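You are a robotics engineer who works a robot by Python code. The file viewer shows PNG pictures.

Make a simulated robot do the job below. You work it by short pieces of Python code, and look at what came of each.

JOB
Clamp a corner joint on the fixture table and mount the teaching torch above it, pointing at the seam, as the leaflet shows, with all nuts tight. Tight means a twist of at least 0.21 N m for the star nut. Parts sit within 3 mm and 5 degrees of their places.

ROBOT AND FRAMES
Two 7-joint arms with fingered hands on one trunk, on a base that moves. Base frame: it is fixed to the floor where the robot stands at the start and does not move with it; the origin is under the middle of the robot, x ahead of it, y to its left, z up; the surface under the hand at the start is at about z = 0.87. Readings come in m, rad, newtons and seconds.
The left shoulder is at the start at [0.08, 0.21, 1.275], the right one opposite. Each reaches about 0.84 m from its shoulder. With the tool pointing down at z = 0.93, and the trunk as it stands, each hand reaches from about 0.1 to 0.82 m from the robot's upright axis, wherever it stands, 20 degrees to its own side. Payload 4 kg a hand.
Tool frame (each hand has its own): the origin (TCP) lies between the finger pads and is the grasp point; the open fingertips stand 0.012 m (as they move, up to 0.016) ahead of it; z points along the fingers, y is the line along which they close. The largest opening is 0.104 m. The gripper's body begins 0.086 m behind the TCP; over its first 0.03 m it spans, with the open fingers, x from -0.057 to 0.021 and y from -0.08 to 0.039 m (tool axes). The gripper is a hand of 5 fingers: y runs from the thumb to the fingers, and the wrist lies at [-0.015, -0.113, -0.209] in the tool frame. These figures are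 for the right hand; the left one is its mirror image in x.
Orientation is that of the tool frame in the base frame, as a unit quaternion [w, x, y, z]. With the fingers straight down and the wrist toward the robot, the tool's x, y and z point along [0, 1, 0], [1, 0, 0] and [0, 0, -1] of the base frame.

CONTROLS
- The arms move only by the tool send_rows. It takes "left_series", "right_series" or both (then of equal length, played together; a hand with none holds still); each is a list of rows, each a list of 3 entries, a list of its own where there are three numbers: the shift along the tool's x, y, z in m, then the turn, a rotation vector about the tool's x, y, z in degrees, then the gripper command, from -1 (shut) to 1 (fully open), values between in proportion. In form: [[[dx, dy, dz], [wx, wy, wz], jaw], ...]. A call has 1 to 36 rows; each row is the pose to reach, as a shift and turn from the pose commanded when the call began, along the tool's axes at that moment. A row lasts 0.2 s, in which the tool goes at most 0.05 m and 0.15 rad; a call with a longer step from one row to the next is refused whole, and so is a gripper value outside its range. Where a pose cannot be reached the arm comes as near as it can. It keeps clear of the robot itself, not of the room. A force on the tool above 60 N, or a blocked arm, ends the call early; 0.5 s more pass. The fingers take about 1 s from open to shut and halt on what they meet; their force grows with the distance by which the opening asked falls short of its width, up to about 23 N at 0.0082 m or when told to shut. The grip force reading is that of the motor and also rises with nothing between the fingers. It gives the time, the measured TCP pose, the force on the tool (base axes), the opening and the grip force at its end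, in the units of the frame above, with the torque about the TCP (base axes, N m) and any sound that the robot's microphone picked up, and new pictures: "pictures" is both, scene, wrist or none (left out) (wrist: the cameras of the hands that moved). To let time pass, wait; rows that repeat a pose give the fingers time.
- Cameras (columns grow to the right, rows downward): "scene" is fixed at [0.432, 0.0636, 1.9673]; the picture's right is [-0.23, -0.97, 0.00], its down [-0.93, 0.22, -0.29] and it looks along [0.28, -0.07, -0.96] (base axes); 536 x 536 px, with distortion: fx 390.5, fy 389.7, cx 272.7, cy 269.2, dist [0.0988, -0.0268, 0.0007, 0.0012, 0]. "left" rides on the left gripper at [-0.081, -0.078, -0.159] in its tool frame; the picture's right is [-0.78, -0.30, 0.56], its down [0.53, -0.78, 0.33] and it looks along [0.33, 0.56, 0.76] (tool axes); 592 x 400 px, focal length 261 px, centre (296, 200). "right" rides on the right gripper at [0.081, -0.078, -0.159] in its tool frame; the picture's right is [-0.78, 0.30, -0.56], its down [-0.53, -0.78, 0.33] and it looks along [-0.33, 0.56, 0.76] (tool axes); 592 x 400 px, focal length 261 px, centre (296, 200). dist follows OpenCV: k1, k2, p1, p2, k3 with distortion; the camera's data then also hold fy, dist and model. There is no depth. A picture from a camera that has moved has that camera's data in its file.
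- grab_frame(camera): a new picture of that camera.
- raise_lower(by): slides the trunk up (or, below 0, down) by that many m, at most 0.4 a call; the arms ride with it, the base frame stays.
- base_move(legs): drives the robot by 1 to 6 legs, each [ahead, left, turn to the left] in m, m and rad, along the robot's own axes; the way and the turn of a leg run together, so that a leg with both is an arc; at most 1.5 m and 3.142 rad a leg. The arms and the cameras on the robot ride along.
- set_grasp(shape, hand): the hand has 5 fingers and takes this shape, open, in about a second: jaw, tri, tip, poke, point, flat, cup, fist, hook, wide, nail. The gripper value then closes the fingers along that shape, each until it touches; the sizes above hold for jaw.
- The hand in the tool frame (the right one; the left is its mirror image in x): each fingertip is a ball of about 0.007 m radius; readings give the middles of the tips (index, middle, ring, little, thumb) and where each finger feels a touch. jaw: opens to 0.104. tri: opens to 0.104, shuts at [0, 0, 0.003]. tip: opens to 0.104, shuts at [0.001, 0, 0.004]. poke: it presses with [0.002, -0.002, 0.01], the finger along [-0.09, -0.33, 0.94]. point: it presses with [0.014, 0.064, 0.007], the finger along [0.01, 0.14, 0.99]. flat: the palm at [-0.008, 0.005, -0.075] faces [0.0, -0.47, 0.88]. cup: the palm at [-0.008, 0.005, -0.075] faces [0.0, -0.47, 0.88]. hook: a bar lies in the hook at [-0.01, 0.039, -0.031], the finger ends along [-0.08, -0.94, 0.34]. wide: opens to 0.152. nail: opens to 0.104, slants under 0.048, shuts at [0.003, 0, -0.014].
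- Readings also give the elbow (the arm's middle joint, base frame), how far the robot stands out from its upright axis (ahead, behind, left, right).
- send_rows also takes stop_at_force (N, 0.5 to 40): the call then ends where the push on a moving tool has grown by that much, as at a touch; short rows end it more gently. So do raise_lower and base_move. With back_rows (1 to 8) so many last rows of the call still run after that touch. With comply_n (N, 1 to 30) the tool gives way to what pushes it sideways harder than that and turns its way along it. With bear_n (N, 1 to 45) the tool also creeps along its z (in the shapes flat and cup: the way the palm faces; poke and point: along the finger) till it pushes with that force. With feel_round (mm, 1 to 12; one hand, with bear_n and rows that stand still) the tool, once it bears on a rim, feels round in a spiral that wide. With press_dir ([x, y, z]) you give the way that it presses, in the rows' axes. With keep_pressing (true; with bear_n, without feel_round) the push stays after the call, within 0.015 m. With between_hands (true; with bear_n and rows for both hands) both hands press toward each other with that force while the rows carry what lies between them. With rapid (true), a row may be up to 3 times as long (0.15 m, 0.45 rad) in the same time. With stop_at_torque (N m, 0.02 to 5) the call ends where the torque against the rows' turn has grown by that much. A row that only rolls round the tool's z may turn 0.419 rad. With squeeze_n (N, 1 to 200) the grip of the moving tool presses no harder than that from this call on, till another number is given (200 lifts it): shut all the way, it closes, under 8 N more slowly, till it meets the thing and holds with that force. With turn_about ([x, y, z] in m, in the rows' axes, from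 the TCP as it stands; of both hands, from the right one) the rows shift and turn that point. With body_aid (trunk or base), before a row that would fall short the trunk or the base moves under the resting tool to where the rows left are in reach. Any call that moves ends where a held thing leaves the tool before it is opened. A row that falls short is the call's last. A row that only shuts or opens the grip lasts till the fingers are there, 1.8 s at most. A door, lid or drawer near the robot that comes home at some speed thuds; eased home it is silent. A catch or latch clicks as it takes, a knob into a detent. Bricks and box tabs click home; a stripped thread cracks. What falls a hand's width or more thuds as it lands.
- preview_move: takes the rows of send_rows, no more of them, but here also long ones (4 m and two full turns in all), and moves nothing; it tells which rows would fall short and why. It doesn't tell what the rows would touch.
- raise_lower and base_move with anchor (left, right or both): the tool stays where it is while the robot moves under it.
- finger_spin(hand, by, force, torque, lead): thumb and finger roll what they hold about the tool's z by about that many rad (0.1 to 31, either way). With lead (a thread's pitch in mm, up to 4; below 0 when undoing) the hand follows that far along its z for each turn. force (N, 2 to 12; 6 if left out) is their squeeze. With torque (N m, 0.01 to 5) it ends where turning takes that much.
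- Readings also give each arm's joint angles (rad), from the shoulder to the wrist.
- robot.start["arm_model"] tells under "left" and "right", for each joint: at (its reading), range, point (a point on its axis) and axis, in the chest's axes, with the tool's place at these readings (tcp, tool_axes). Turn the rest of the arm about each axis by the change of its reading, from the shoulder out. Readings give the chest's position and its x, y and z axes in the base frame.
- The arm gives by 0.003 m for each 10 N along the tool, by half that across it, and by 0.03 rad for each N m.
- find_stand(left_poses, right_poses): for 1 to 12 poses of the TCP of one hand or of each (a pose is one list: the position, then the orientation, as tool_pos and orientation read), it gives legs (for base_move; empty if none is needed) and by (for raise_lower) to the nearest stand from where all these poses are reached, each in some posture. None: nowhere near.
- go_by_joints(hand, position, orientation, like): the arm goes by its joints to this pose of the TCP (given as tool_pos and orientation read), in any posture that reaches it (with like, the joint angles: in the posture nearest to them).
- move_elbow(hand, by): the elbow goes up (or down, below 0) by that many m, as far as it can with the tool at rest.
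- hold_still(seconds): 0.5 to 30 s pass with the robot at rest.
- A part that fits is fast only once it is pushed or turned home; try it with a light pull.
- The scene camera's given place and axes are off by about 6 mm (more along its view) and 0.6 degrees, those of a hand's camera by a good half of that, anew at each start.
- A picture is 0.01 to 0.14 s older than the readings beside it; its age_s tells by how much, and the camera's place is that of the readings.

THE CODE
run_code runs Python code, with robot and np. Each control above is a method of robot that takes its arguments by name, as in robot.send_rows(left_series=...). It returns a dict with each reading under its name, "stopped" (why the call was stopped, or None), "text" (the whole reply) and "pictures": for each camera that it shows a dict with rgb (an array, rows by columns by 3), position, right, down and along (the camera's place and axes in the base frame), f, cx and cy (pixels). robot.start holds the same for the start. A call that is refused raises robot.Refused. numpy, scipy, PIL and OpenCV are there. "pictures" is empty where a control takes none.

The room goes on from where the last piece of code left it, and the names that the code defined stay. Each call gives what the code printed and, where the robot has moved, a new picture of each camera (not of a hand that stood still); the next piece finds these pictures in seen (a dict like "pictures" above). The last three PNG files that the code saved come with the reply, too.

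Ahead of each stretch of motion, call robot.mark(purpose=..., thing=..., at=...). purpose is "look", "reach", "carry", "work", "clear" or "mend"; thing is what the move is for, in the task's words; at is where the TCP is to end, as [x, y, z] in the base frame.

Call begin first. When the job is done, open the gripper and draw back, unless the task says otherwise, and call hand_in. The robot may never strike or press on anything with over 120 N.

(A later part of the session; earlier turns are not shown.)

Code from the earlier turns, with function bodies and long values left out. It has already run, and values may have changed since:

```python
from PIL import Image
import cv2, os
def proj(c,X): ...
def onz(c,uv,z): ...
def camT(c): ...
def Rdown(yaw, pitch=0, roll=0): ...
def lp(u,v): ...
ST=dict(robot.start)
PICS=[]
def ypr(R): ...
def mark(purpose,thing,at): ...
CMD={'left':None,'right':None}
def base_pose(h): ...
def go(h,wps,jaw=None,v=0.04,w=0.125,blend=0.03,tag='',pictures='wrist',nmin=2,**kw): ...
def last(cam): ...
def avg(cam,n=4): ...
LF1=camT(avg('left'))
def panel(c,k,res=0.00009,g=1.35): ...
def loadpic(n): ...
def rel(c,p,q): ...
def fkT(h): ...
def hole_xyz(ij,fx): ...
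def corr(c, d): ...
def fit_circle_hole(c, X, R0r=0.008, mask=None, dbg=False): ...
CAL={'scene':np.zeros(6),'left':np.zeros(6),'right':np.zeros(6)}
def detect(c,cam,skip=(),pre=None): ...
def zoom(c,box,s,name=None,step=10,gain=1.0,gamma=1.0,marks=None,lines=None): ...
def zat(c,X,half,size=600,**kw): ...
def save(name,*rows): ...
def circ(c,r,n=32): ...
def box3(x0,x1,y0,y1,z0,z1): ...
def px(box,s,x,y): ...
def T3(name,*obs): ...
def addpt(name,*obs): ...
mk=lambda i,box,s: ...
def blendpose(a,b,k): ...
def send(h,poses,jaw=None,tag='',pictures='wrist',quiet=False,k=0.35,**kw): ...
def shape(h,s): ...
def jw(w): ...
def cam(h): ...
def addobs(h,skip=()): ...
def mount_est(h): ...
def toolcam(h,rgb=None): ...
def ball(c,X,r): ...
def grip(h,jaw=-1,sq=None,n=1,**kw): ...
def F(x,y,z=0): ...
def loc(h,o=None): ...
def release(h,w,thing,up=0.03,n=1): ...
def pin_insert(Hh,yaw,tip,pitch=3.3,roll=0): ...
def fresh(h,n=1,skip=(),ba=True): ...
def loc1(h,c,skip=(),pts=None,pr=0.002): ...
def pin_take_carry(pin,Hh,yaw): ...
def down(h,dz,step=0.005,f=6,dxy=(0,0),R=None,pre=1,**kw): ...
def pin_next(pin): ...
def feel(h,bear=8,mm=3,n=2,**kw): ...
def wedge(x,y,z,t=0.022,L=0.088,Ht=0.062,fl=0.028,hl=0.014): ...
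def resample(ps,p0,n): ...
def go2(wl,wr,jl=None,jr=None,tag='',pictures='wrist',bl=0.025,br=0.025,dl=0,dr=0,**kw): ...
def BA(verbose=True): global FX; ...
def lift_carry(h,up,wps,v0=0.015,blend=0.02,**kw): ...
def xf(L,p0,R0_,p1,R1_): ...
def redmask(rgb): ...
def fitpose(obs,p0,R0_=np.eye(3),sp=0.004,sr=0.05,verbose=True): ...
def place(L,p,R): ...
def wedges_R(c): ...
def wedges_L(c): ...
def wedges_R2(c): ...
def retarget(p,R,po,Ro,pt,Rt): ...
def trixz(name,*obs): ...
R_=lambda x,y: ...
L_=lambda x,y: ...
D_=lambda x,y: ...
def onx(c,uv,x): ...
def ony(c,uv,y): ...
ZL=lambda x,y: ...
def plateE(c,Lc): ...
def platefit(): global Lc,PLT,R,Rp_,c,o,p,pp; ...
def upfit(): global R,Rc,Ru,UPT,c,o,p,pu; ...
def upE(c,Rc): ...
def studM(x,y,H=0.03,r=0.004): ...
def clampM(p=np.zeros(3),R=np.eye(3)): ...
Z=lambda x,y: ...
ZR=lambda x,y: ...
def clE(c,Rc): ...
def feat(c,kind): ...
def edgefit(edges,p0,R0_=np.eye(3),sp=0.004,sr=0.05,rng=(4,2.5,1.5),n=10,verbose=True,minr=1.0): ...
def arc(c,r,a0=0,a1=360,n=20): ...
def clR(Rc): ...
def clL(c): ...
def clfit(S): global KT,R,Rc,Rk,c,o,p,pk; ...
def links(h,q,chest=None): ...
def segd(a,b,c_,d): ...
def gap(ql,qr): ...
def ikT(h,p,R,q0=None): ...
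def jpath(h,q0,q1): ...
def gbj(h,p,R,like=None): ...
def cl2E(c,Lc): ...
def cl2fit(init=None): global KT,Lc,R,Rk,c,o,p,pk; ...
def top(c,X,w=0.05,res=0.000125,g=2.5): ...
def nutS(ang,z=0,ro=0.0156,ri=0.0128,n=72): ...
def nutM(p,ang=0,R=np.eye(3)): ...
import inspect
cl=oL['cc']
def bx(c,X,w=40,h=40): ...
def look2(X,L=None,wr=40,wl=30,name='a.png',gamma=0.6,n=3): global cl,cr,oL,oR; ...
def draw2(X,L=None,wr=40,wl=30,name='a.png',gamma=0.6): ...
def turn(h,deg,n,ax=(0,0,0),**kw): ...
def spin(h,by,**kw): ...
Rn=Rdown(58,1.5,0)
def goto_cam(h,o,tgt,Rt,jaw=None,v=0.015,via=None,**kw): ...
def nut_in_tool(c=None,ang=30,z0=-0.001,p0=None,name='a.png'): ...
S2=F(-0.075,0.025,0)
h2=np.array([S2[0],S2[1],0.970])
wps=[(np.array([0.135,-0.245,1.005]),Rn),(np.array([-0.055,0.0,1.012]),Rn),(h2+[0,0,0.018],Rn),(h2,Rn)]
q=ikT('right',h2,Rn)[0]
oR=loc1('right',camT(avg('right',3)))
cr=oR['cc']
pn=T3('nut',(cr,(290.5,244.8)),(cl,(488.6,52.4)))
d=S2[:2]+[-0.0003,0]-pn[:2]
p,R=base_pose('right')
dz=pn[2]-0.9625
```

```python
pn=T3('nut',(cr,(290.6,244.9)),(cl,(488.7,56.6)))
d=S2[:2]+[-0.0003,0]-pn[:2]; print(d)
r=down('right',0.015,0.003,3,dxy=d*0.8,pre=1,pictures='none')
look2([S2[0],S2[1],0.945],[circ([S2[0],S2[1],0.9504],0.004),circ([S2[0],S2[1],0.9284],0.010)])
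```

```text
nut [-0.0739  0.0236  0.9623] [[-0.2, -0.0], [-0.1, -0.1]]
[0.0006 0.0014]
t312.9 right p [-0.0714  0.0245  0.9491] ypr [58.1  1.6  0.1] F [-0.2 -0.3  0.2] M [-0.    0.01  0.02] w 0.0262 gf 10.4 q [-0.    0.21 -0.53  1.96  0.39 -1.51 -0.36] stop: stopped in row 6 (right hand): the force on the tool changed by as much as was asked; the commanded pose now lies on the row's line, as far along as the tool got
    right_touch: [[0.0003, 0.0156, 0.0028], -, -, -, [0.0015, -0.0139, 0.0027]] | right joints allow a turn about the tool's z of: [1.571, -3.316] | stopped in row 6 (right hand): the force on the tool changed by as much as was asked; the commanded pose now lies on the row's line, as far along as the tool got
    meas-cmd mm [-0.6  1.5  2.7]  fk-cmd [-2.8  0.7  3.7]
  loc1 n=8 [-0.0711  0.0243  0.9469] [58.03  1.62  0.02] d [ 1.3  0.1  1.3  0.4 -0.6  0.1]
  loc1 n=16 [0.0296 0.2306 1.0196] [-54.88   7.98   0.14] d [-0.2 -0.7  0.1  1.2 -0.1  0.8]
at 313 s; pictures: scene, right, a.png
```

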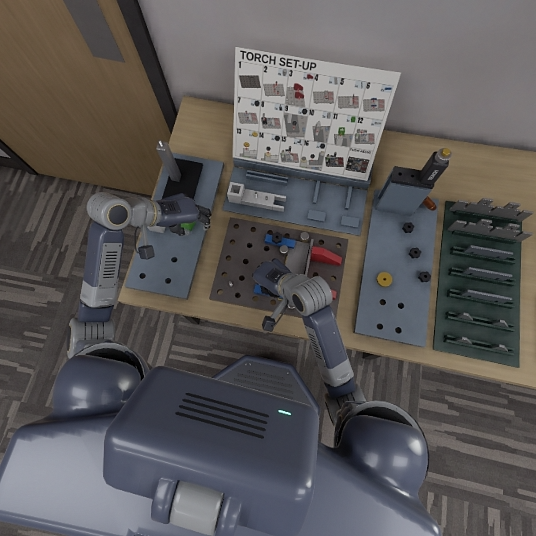

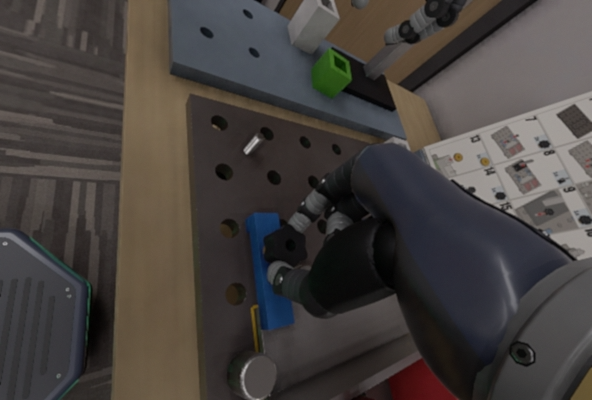

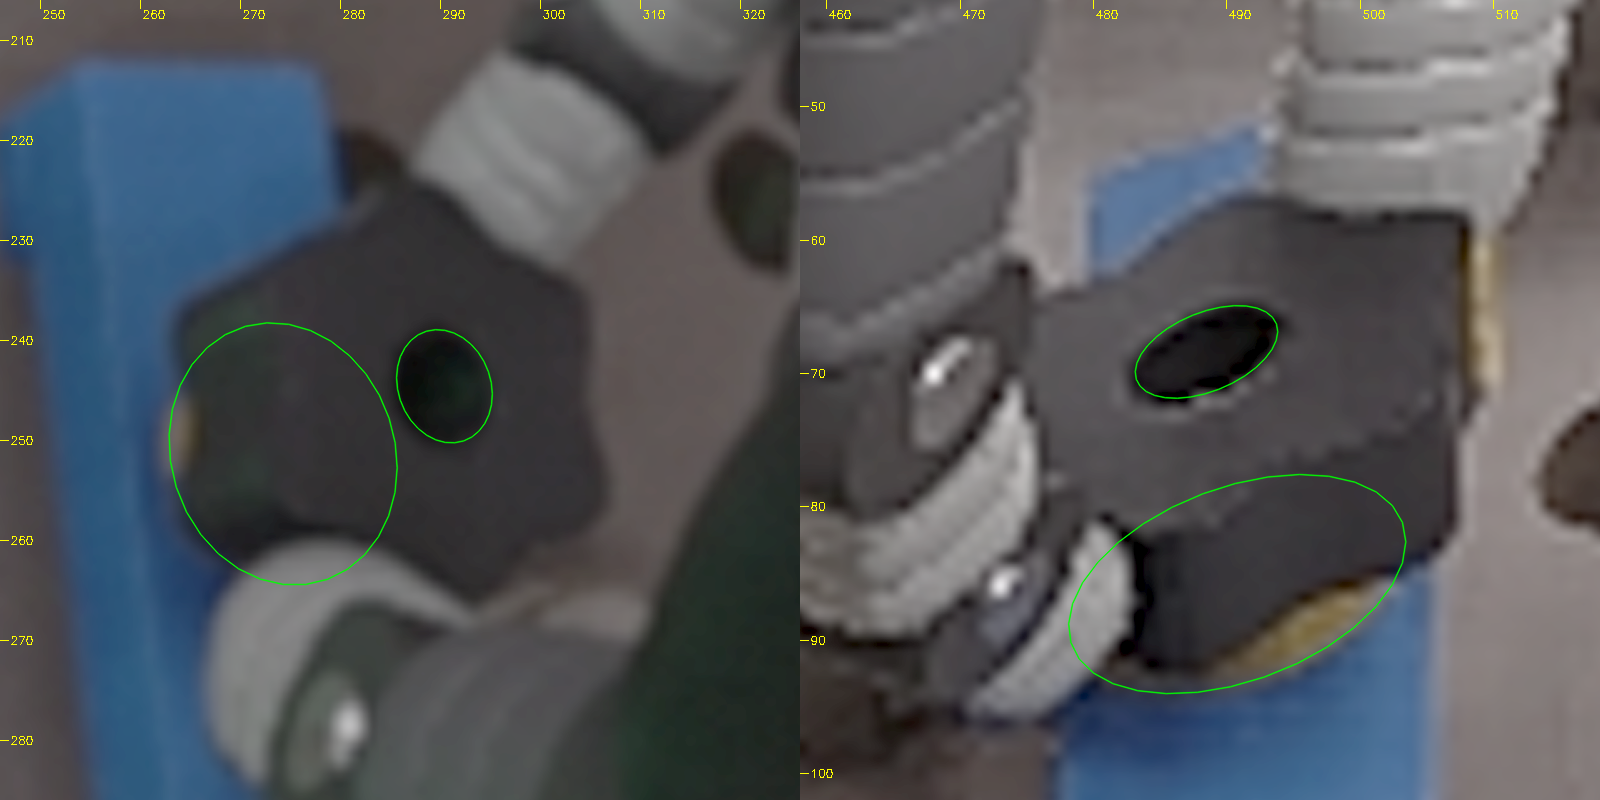

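```python
mark('work','star nut',[S2[0],S2[1],0.944])
r=spin('right',21.5,torque=0.1,lead=1.25)
look2([S2[0],S2[1],0.945],[circ([S2[0],S2[1],0.9467],0.004),circ([S2[0],S2[1],0.9247],0.010)])
```

```text
t372.8 right p [-0.07    0.0246  0.9446] ypr [37.1  1.1  0.6] F [0.3 0.1 0.7] M [-0.01 -0.04 -0.01] w 0.0346 gf 0.1 q [-0.1   0.15 -0.56  2.    0.07 -1.47  0.06] stop: the twist at the wrist rose to the torque asked for
    left_mean force: [0.05, -0.01, 0.06] | right_mean force: [0.09, 0.01, -0.31] | fingers rolled: 16.808 | strokes: 24 | stopped: the twist at the wrist rose to the torque asked for
dt 59.900000000000034
  loc1 n=10 [-0.0701  0.0259  0.9433] [37.07  1.05  0.73] d [ 0.  -0.8  0.2  0.6 -1.3 -1.3]
  loc1 n=16 [0.0296 0.2305 1.0196] [-54.89   7.98   0.15] d [-0.2 -0.6  0.2  1.1 -0.1  0.9]
at 373 s; pictures: scene, right, a.png
```

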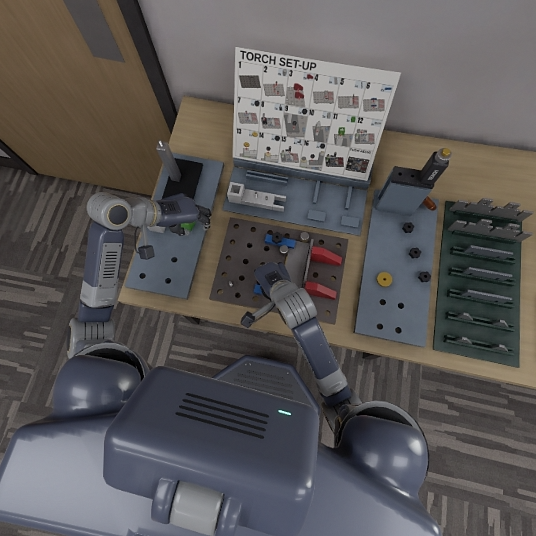

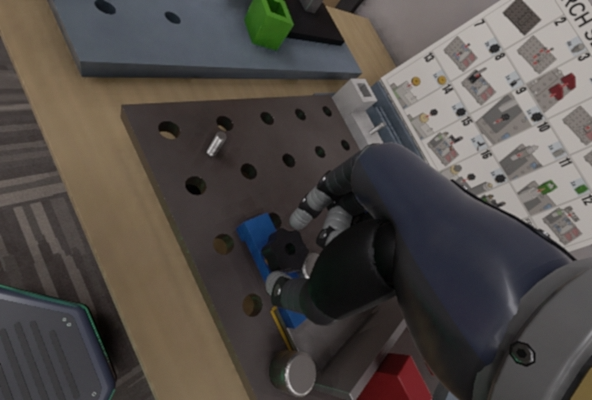

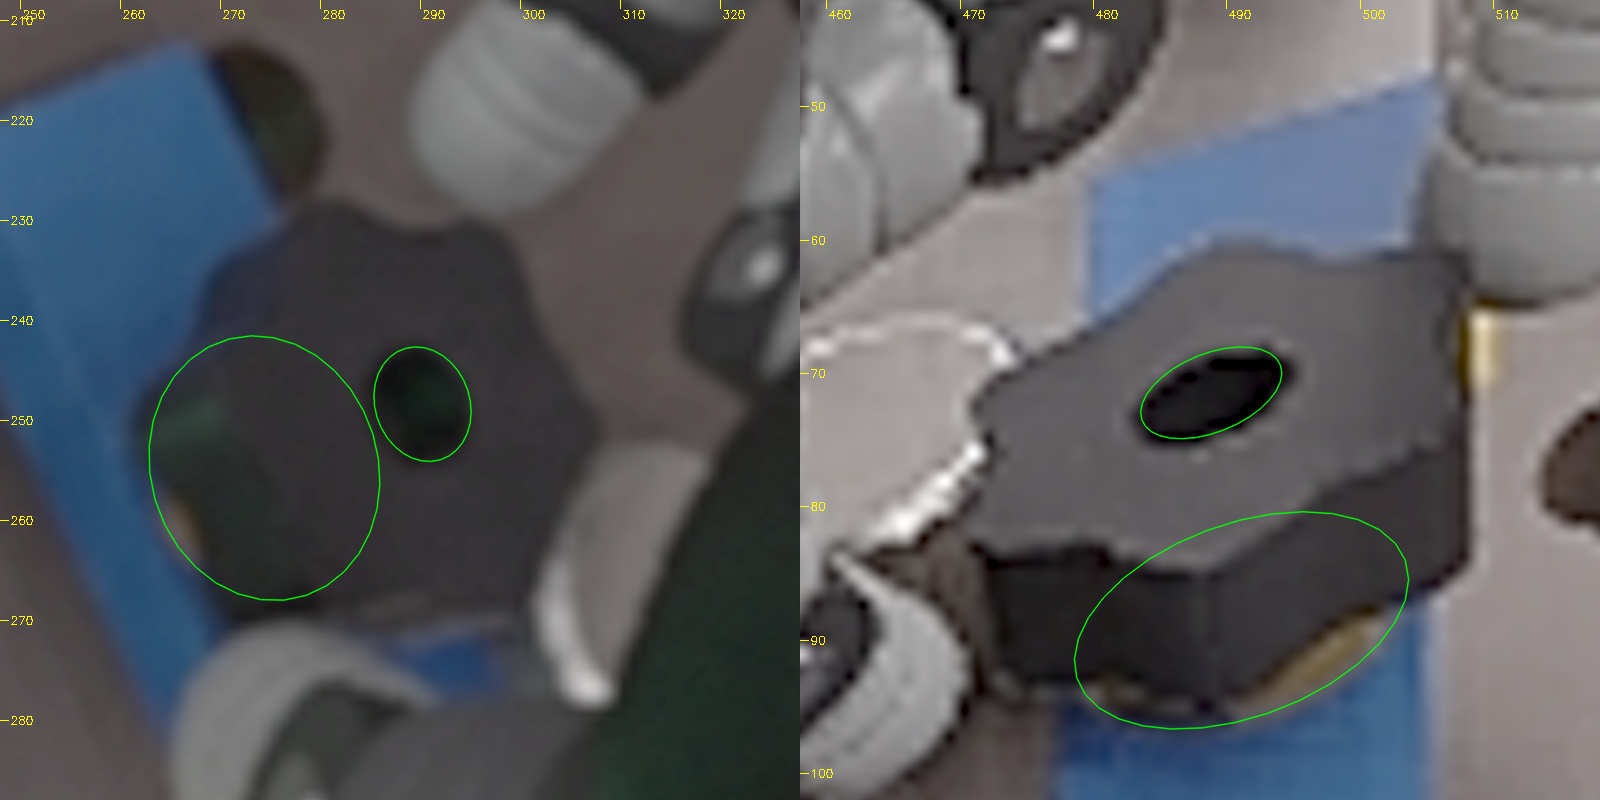

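```python
def lobe(c,uvs,pn):
    a=[]
    for uv in uvs:
        q=onz(c,uv,pn[2]); a.append(np.arctan2(*(q-pn)[1::-1])*6)
    return np.degrees(np.angle(np.mean(np.exp(1j*np.array(a)))))/6,np.round(np.degrees(a)/6%60,1)
pn=np.array([S2[0],S2[1],0.9467])
print(lobe(cr,[(281,228),(297.5,231.5),(308,251)],pn),lobe(cl,[(490,60),(507.5,61),(471,72),(489,84.5)],pn))
```

```text
(np.float64(29.26137424688603), array([27.5, 32.5, 27.9])) (np.float64(-29.511272776899776), array([27.1, 26. , 37.8, 31.5]))
at 373 s; pictures: none, as the robot has not moved
```

```python
def tighten(o,pn,yaw,dz=-0.002,tq=0.3,h='right',pitch=1.0):
    mark('work','star nut',pn+[0,0,dz])
    CMD[h]=None
    goto_cam(h,o,pn+[0,0,dz],Rdown(yaw,pitch,0),jaw=jw(0.042),pictures='none')
    o2=loc1(h,camT(avg(h,2))); e=o2['pose'][0]-pn; print('off',e)
    if np.linalg.norm(e[:2])>0.0028: return False
    grip(h,-1,sq=200,pictures='none')
    r=turn(h,60,20,stop_at_torque=tq); return r
r=tighten(oR,pn,60)
look2([S2[0],S2[1],0.945],None)
```

```text
t375.2 right p [-0.0735  0.0255  0.9446] ypr [59.9  1.2  0.2] F [-0.1  0.2  1. ] M [-0.   -0.02 -0.01] w 0.0392 gf 0.1 q [-0.02  0.21 -0.52  1.95  0.4  -1.51 -0.39] stop: None
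    right joints allow a turn about the tool's z of: [1.571, -3.316]
    meas-cmd mm [-1.   1.7 -1.4]  fk-cmd [-3.1  1.6  1.1]
  loc1 n=8 [-0.0733  0.0259  0.9438] [59.93  1.25  0.31] d [ 0.6 -1.2  1.4  0.1 -1.2 -1.4]
off [-0.0003  0.0009 -0.0029]
t376.3 right p [-0.0723  0.0252  0.9459] ypr [59.9  1.1  0.1] F [0.8 0.9 0.5] M [ 0.04 -0.01 -0.07] w 0.0251 gf 23.4 q [-0.02  0.21 -0.52  1.94  0.4  -1.51 -0.39] stop: None
    left_mean force: [-0.01, -0.03, -0.04] | right_mean force: [0.21, 0.08, -0.19] | right_touch: [[0.001, 0.0148, 0.0041], -, -, -, [-0.0009, -0.0154, 0.0035]] | right joints allow a turn about the tool's z of: [1.571, -3.316]
    meas-cmd mm [0.5 0.8 0.4]  fk-cmd [-1.7  1.2  0.8]
    tips [[0.001, 0.0192, 0.004], [-0.0078, -0.0041, -0.05], [-0.0252, -0.0069, -0.0581], [-0.0363, -0.0082, -0.0642], [0.0013, -0.0203, 0.0019]]
t379.8 right p [-0.0725  0.025   0.9462] ypr [33.2  1.3  0.6] F [ 2.   1.1 -0.3] M [ 0.03 -0.01  0.31] w 0.0213 gf 22.8 q [-0.14  0.14 -0.56  2.02 -0.   -1.47  0.14] stop: stopped in row 10 (right hand): the torque grew by the amount asked; the commanded pose is now the measured one
    right_touch: [[0.0003, 0.0155, 0.0034], -, -, -, [-0.0014, -0.0159, 0.0028]] | right joints allow a turn about the tool's z of: [1.047, -3.84] | stopped in row 10 (right hand): the torque grew by the amount asked; the commanded pose is now the measured one
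  loc1 n=10 [-0.0723  0.0258  0.9437] [33.14  1.3   0.67] d [ 0.  -1.   0.6  0.2 -1.  -0.4]
  loc1 n=16 [0.03   0.2304 1.0195] [-54.9    7.96   0.13] d [-0.2 -0.6  0.2  1.1 -0.4  1. ]
at 380 s; pictures: scene, right, a.png
```

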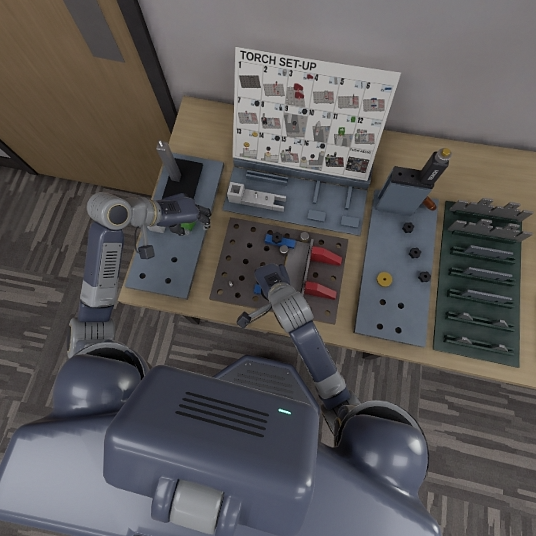

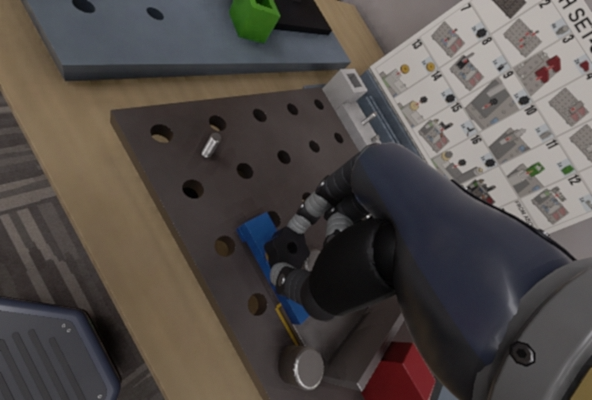

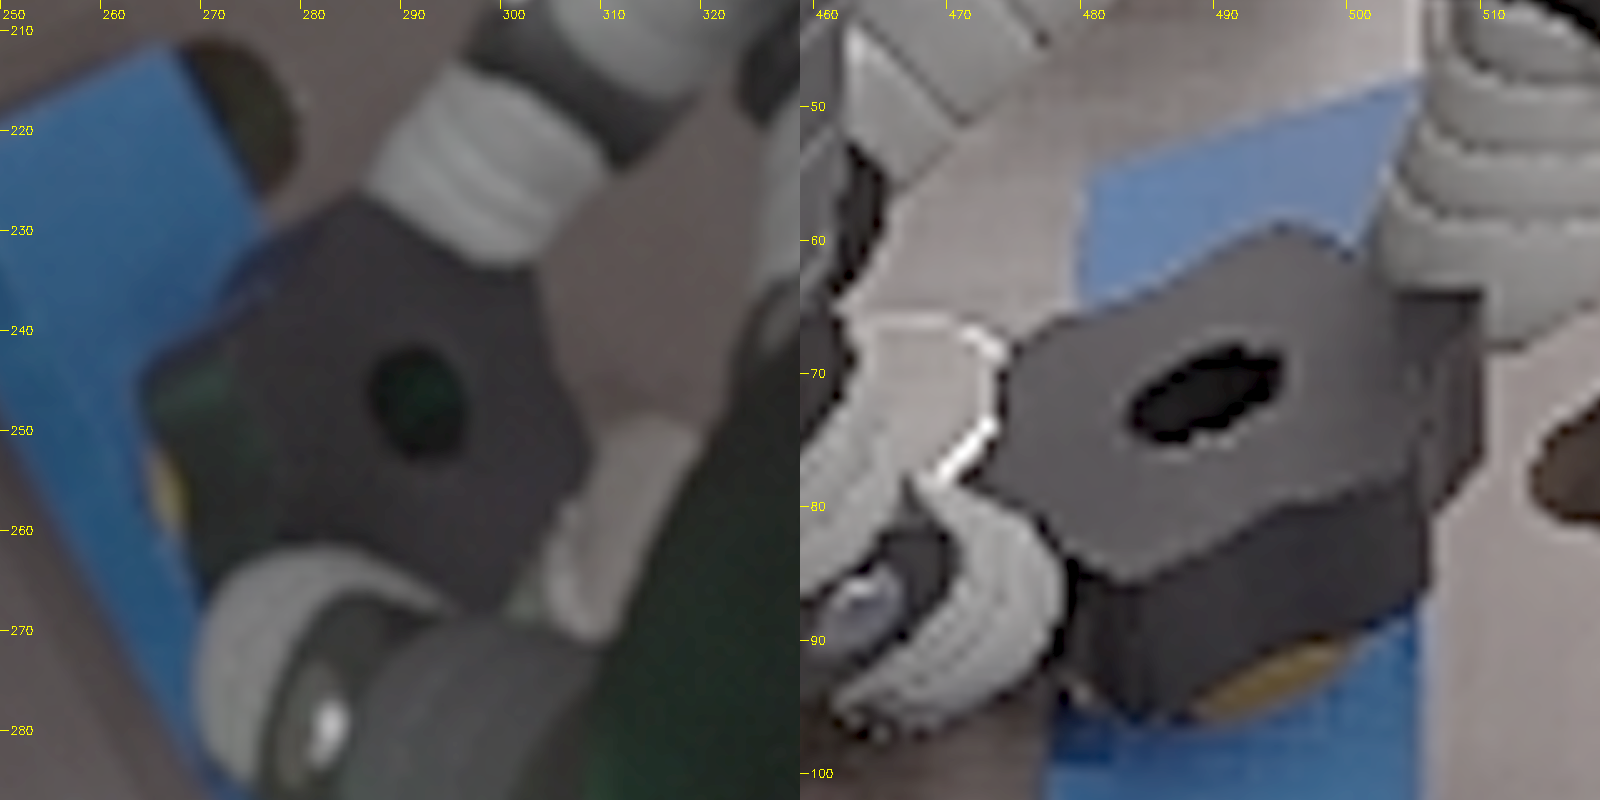

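```python
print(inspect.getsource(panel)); print(type(LF1))
print([(i,c['cam'],c['tag']) for i,c in enumerate(PICS)][-5:], len(PICS))
cs=camT(avg('scene',6))
try: cs=corr(cs,CAL['scene'])
except Exception as e: print(e, CAL.keys())
P0=np.array([0.232,0.368,0.95])
a=zoom(cs,(140,130,240,250),8,gamma=0.6); 
Image.fromarray(a).save('a.png')
Image.fromarray(cl['rgb']).resize((1184,800),Image.BICUBIC).save('b.png')
```

```text
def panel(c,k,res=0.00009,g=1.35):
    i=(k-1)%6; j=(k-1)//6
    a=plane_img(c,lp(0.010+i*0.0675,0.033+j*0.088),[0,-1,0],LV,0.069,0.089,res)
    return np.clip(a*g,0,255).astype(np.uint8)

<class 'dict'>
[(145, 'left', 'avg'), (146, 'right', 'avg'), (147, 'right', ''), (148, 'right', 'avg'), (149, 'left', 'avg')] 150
at 380 s; pictures: a.png, b.png
```

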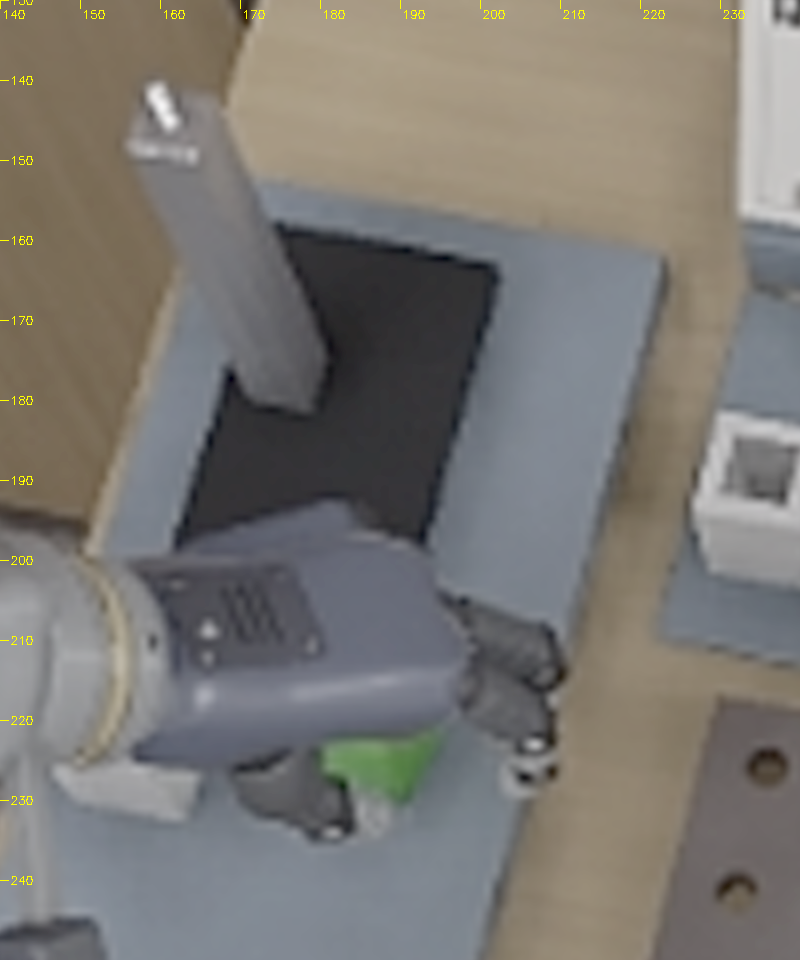

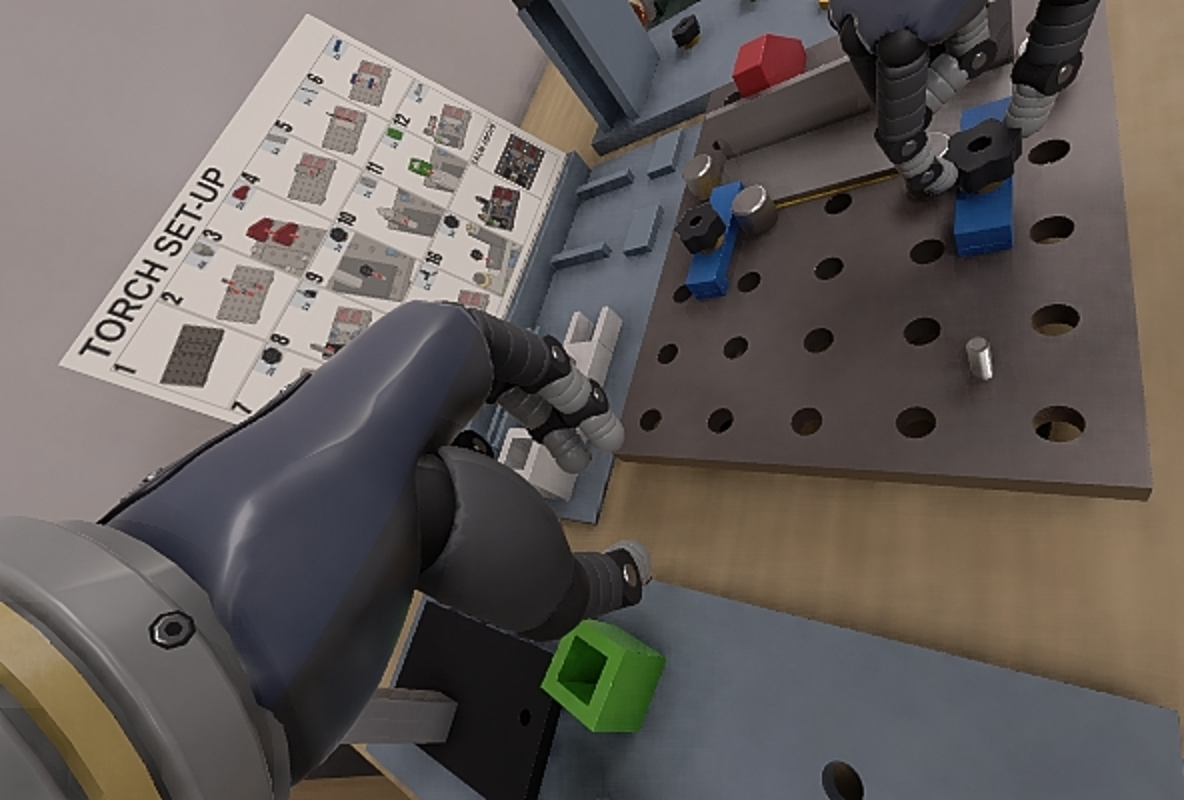

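```python
print(LF1.keys())
# candidate views of the leaflet
def leafscore(c,k):
    i=(k-1)%6; j=(k-1)//6
    X=np.array([lp(0.010+i*0.0675+a,0.033+j*0.088+b) for a,b in((0,0),(0.069,0),(0.069,0.089),(0,0.089))])
    if ((X-c['position'])@c['along']).min()<0.05: return 0
    u=proj(c,X); H,W=c['rgb'].shape[:2]
    if u.min()<0 or u[:,0].max()>W or u[:,1].max()>H: return 0
    return abs(cv2.contourArea(u.astype(np.float32)))
CT=[camT(c) for c in PICS]
CT=[corr(c,CAL[c['cam']]) if c['cam'] in CAL else c for c in CT]
for k in (8,9,10,12,15,17):
    sc=np.array([leafscore(c,k) for c in CT]); o_=np.argsort(-sc)[:8]; print(k,[(int(i),CT[i]['cam'],int(sc[i])) for i in o_], leafscore(LF1,k))
Image.fromarray(np.vstack([np.hstack([panel(LF1,k,res=0.00014) for k in ks]) for ks in((8,9,10),(11,12,13))])).save('a.png')
```

```text
dict_keys(['position', 'right', 'down', 'along', 'f', 'cx', 'cy', 'age_s', 'rgb', 'cam', 'tag', 'base', 'tp', 'tq'])
8 [(61, 'left', 10609), (62, 'left', 10609), (1, 'left', 5057), (2, 'left', 5057), (78, 'left', 4804), (79, 'left', 4804), (126, 'right', 4140), (6, 'left', 4073)] 5062.556020478136
9 [(78, 'left', 6133), (79, 'left', 6133), (1, 'left', 5266), (2, 'left', 5266), (126, 'right', 4294), (124, 'right', 4266), (12, 'left', 4244), (11, 'left', 4244)] 5267.005459654145
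10 [(1, 'left', 5486), (2, 'left', 5486), (126, 'right', 4455), (6, 'left', 4331), (129, 'right', 4189), (124, 'right', 4015), (5, 'left', 3993), (122, 'right', 3883)] 5482.614401542698
12 [(36, 'right', 10523), (38, 'right', 10523), (41, 'right', 9343), (43, 'right', 9343), (44, 'right', 9343), (134, 'right', 5428), (133, 'right', 5428), (124, 'right', 3570)] 0
15 [(64, 'left', 12892), (61, 'left', 10258), (62, 'left', 10258), (1, 'left', 5547), (2, 'left', 5547), (116, 'right', 4924), (117, 'right', 4924), (114, 'right', 4795)] 5565.841195142129
17 [(39, 'right', 12223), (36, 'right', 9364), (38, 'right', 9364), (41, 'right', 8212), (44, 'right', 8212), (43, 'right', 8212), (78, 'left', 7368), (79, 'left', 7368)] 6043.318559607957
at 380 s; pictures: a.png
```

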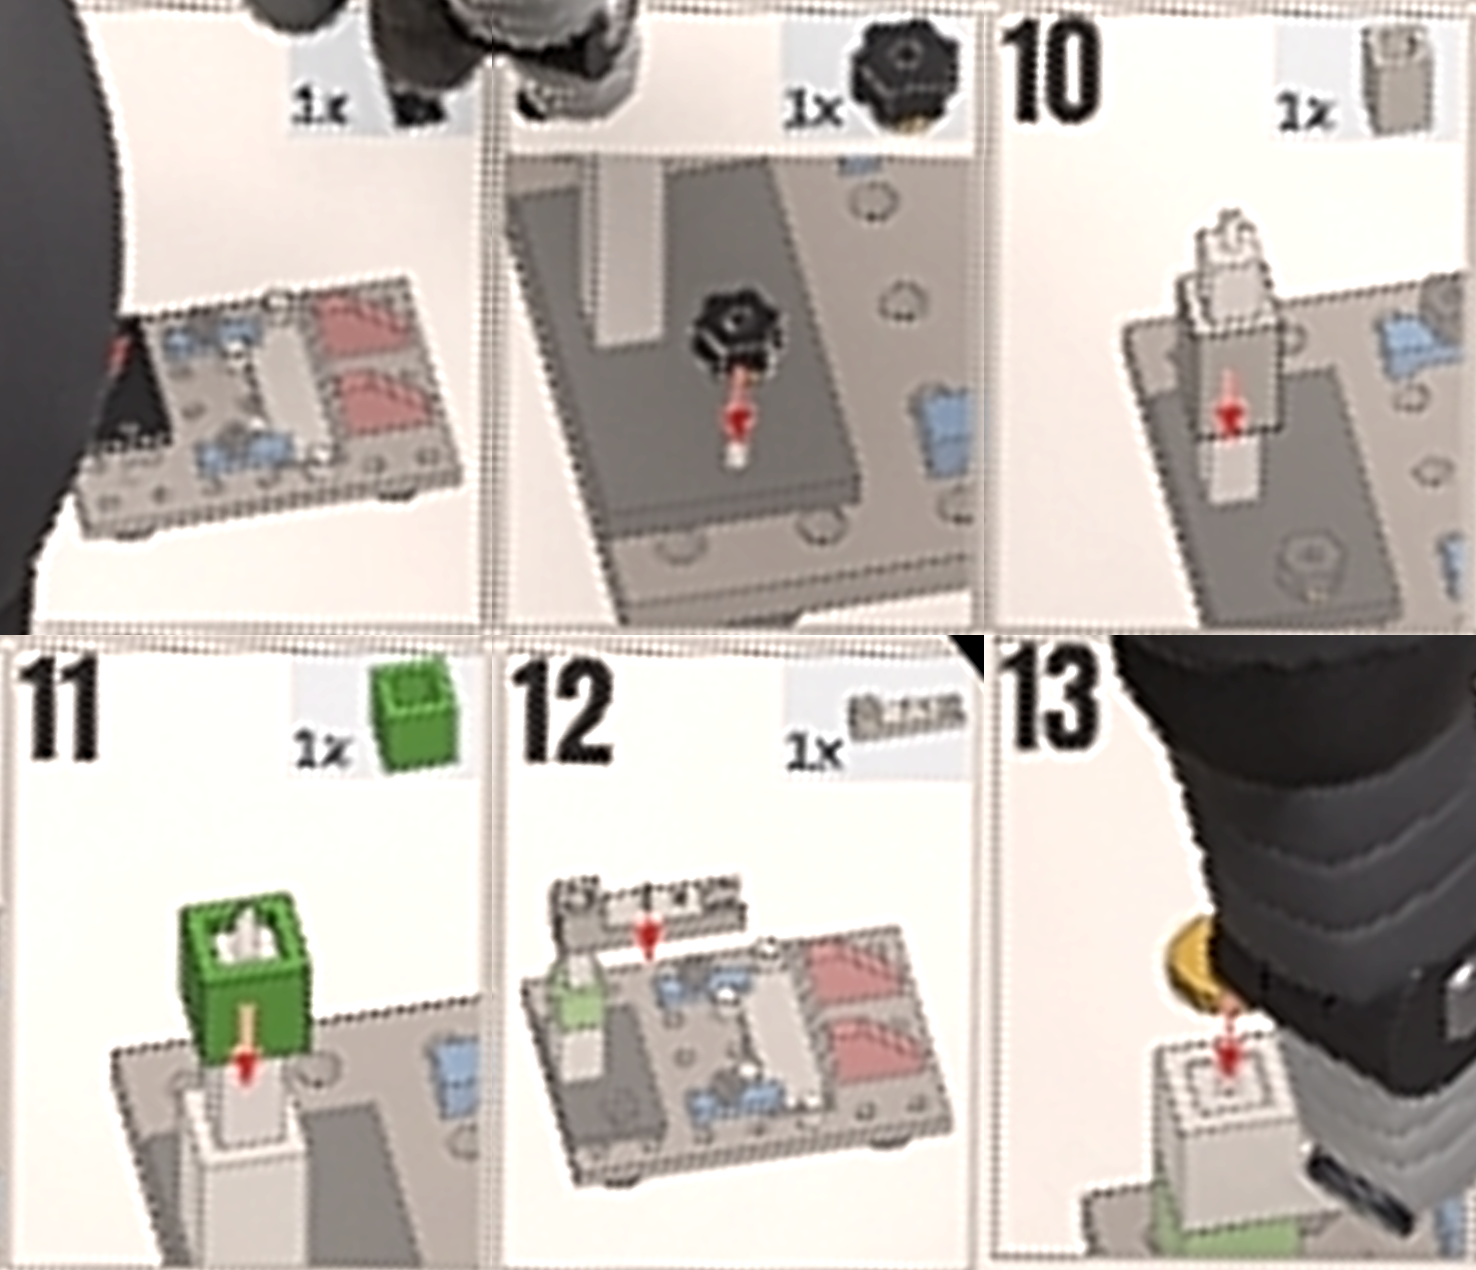

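```python
Image.fromarray(np.vstack([np.hstack([panel(CT[i],k,res=0.00014,g=1.25) for i,k in ks]) for ks in(((126,8),(124,8),(124,13)),((64,15),(61,15),(39,17)))])).save('a.png')
P0=np.array([0.232,0.368,0.97])
idx=[]
for i,c in enumerate(CT):
    if (P0-c['position'])@c['along']>0.05:
        u=proj(c,np.array([P0+[0,0,0.1],P0-[0,0,0.09]])); H,W=c['rgb'].shape[:2]
        if u.min()>0 and u[:,0].max()<W and u[:,1].max()<H: idx.append((i,c['cam'],c['tag'],int(np.linalg.norm(u[0]-u[1])),np.round(c['position'],2).tolist()))
for a in idx: print(a)
```

```text
(0, 'scene', 'base', 42, [-0.32, -0.05, 1.96])
(3, 'left', 'hover pin0', 157, [-0.17, 0.23, 1.11])
(7, 'left', 'pin2 hover', 180, [-0.11, 0.23, 1.08])
(18, 'left', 'pin hover', 134, [-0.14, -0.08, 1.1])
(19, 'left', 'pin in', 138, [-0.13, -0.08, 1.09])
(22, 'left', 'wedge hover', 162, [-0.08, 0.18, 1.17])
(25, 'left', 'avg', 162, [-0.08, 0.18, 1.17])
(26, 'scene', 'avg', 42, [-0.32, -0.05, 1.96])
(28, 'left', 'avg', 162, [-0.08, 0.18, 1.17])
(30, 'left', 'avg', 162, [-0.08, 0.18, 1.17])
(32, 'left', 'avg', 162, [-0.08, 0.18, 1.17])
(35, 'left', 'avg', 162, [-0.08, 0.18, 1.17])
(37, 'left', 'avg', 162, [-0.08, 0.18, 1.17])
(40, 'left', 'avg', 162, [-0.08, 0.18, 1.17])
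(42, 'left', 'avg', 161, [-0.08, 0.18, 1.17])
(45, 'right', 'plate over', 118, [-0.07, -0.12, 1.13])
(46, 'right', 'avg', 118, [-0.07, -0.12, 1.13])
(47, 'left', 'avg', 161, [-0.08, 0.18, 1.17])
(48, 'right', 'plate low', 150, [-0.04, -0.13, 1.11])
(49, 'right', 'avg', 150, [-0.04, -0.13, 1.11])
(50, 'left', 'avg', 161, [-0.08, 0.18, 1.17])
(51, 'right', 'plate low2', 153, [-0.04, -0.13, 1.1])
(52, 'right', 'avg', 153, [-0.04, -0.13, 1.1])
(53, 'left', 'avg', 161, [-0.08, 0.18, 1.17])
(54, 'right', 'plate down', 168, [-0.04, -0.13, 1.08])
(55, 'right', 'avg', 168, [-0.04, -0.13, 1.08])
(56, 'left', 'avg', 161, [-0.08, 0.18, 1.17])
(57, 'right', 'plate set', 167, [-0.04, -0.12, 1.08])
(58, 'right', 'avg', 167, [-0.04, -0.12, 1.08])
(59, 'left', 'avg', 161, [-0.08, 0.18, 1.17])
(90, 'left', 'clamp2 hover', 160, [-0.09, 0.18, 1.17])
(92, 'left', 'avg', 160, [-0.09, 0.18, 1.17])
(96, 'left', 'avg', 160, [-0.09, 0.26, 1.17])
(98, 'left', 'avg', 160, [-0.09, 0.26, 1.17])
(101, 'left', 'avg', 160, [-0.09, 0.26, 1.17])
(104, 'left', 'avg', 160, [-0.09, 0.26, 1.17])
(108, 'right', 'nut1 over', 140, [-0.01, -0.04, 1.11])
(109, 'right', 'avg', 140, [-0.01, -0.04, 1.11])
(110, 'left', 'avg', 160, [-0.09, 0.26, 1.17])
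(111, 'right', 'avg', 140, [-0.01, -0.04, 1.11])
(112, 'left', 'avg', 160, [-0.09, 0.26, 1.17])
(113, 'right', '', 142, [-0.02, -0.04, 1.11])
(114, 'right', 'avg', 142, [-0.02, -0.04, 1.11])
(115, 'left', 'avg', 160, [-0.09, 0.27, 1.17])
(116, 'right', '', 145, [-0.02, -0.04, 1.1])
(117, 'right', 'avg', 145, [-0.02, -0.04, 1.1])
(118, 'left', 'avg', 160, [-0.09, 0.26, 1.17])
(121, 'left', 'avg', 159, [-0.09, 0.27, 1.17])
(123, 'left', 'avg', 159, [-0.09, 0.27, 1.17])
(125, 'left', 'avg', 160, [-0.09, 0.27, 1.17])
(127, 'left', 'avg', 160, [-0.09, 0.27, 1.17])
(128, 'scene', 'avg', 42, [-0.32, -0.05, 1.96])
(132, 'left', 'avg', 160, [-0.09, 0.27, 1.17])
(139, 'left', 'avg', 160, [-0.09, 0.27, 1.17])
(141, 'left', 'avg', 160, [-0.09, 0.27, 1.17])
(143, 'left', 'avg', 160, [-0.09, 0.27, 1.17])
(145, 'left', 'avg', 160, [-0.09, 0.27, 1.17])
(149, 'left', 'avg', 160, [-0.09, 0.27, 1.17])
(150, 'scene', 'avg', 42, [-0.32, -0.05, 1.96])
at 380 s; pictures: a.png
```

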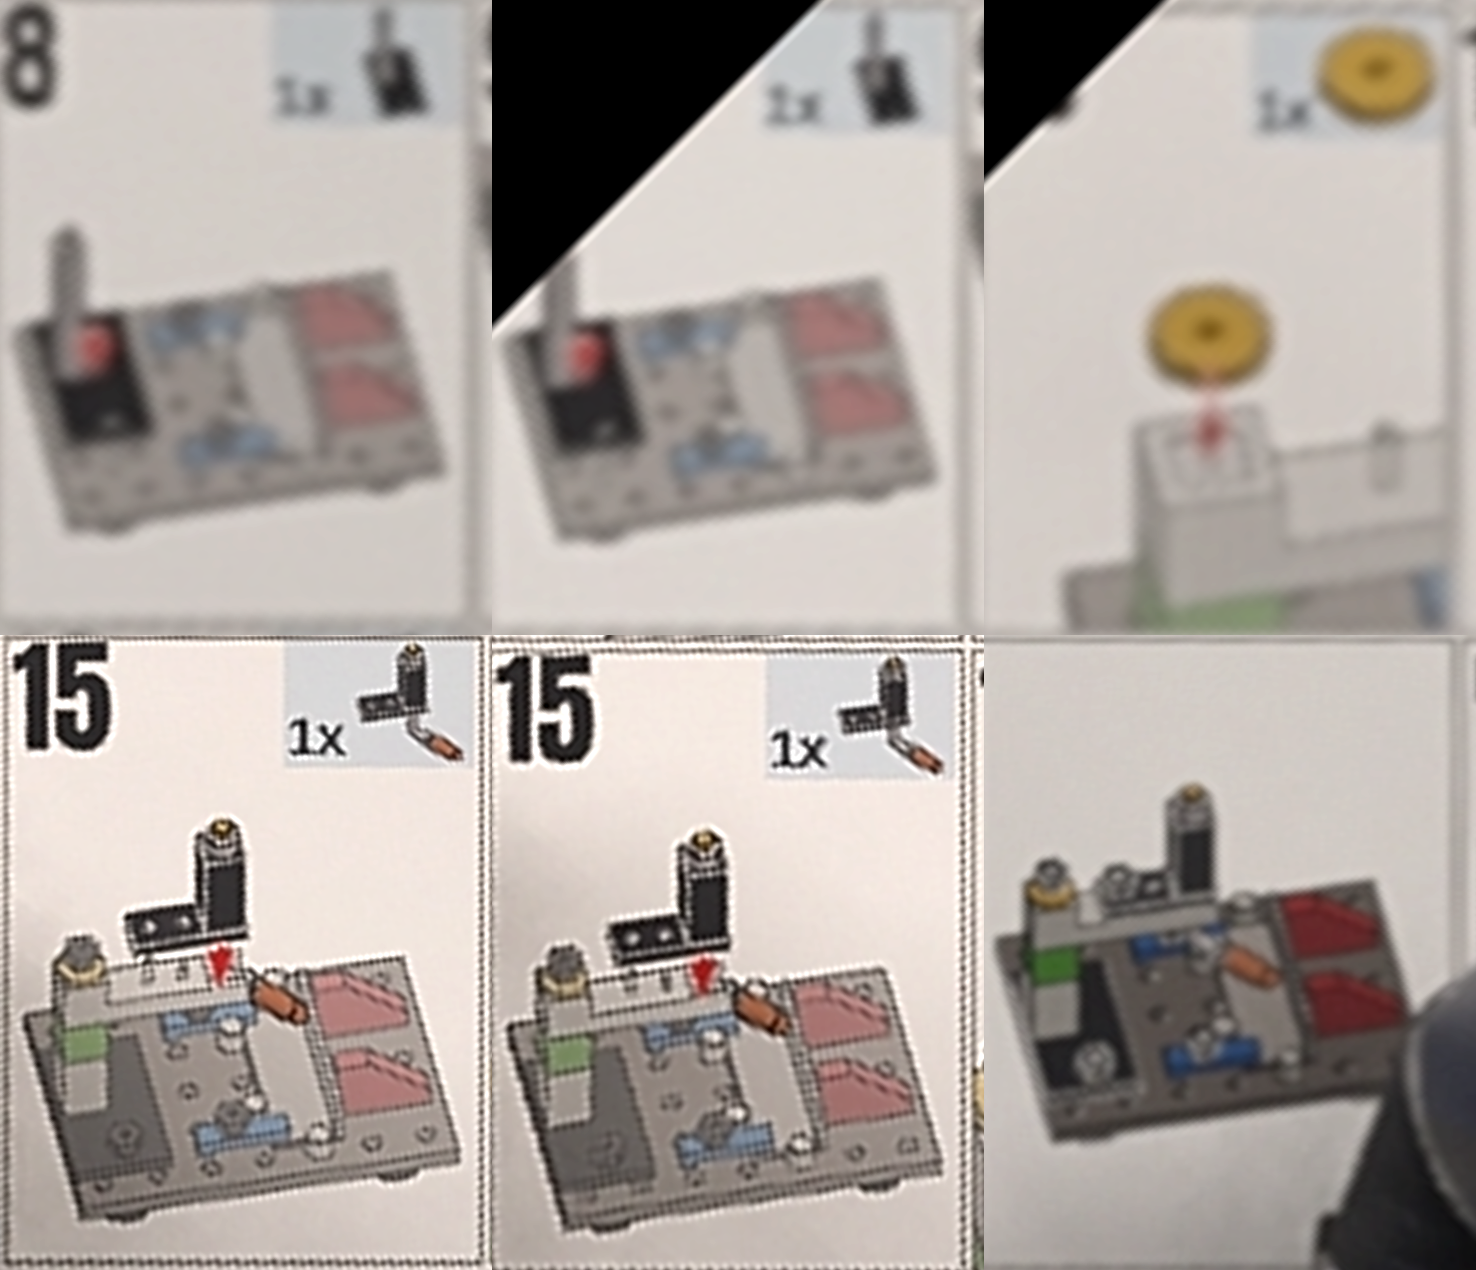

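```python
V={}
for i in (111,58,7,3,149,140,146):
    V[i]=loc1(PICS[i]['cam'],camT(PICS[i]))['cc']
def view(c,Xs,m=12,W=780,**kw):
    u=proj(c,np.array(Xs)); x0,y0=u.min(0)-m; x1,y1=u.max(0)+m; s=max(x1-x0,y1-y0); cx,cy=(x0+x1)/2,(y0+y1)/2
    b=(int(cx-s/2),int(cy-s/2),int(cx-s/2)+int(s),int(cy-s/2)+int(s)); sc=W/int(s)
    im=zoom(c,b,sc,**kw); print(b,round(sc,3)); out=np.zeros((W,W,3),np.uint8); out[:im.shape[0],:im.shape[1]]=im[:W,:W]; return out
def grid(ims,name,nc=2):
    while len(ims)%nc: ims.append(np.zeros_like(ims[0]))
    Image.fromarray(np.vstack([np.hstack(ims[i:i+nc]) for i in range(0,len(ims),nc)])).save(name)
Xs=[[0.14,0.30,0.883],[0.3,0.3,0.883],[0.3,0.39,0.883],[0.14,0.39,0.883],[0.232,0.368,1.07]]
grid([view(V[i],Xs,gamma=0.6,step=20) for i in (111,7,3,140)],'a.png')
```

```text
loc1 n=14 [0.0775 0.0256 0.9602] [79.91  1.29  0.26] d [ 0.3 -0.9  0.7  0.8  0.4 -0.7]
  loc1 n=13 [ 0.005  -0.0439  0.9168] [90.09  0.43 11.05] d [-1.7 -1.1  1.   0.5 -1.  -1. ]
  loc1 n=3 [-0.024   0.3121  0.924 ] [ 0.05  3.18 -0.13] d [-0.7  0.   0.4 -0.3  0.2 -0.1]
  loc1 n=6 [-0.0887  0.3112  0.9506] [0.07 0.29 0.27] d [ 0.2 -0.7 -0.4 -1.9 -0.5 -0.9]
  loc1 n=16 [0.03   0.2304 1.0195] [-54.9    7.96   0.13] d [-0.2 -0.6  0.2  1.1 -0.4  1. ]
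  loc1 n=9 [-0.0724  0.023   0.9593] [58.02  1.54  0.02] d [-0.1 -0.3  1.   0.7 -1.1 -1.6]
  loc1 n=8 [-0.0733  0.0259  0.9438] [59.93  1.25  0.31] d [ 0.6 -1.2  1.4  0.1 -1.2 -1.4]
(311, 0, 484, 173) 4.509
(89, -13, 301, 199) 3.679
(108, -17, 295, 170) 4.171
(316, -25, 470, 129) 5.065
at 380 s; pictures: a.png
```

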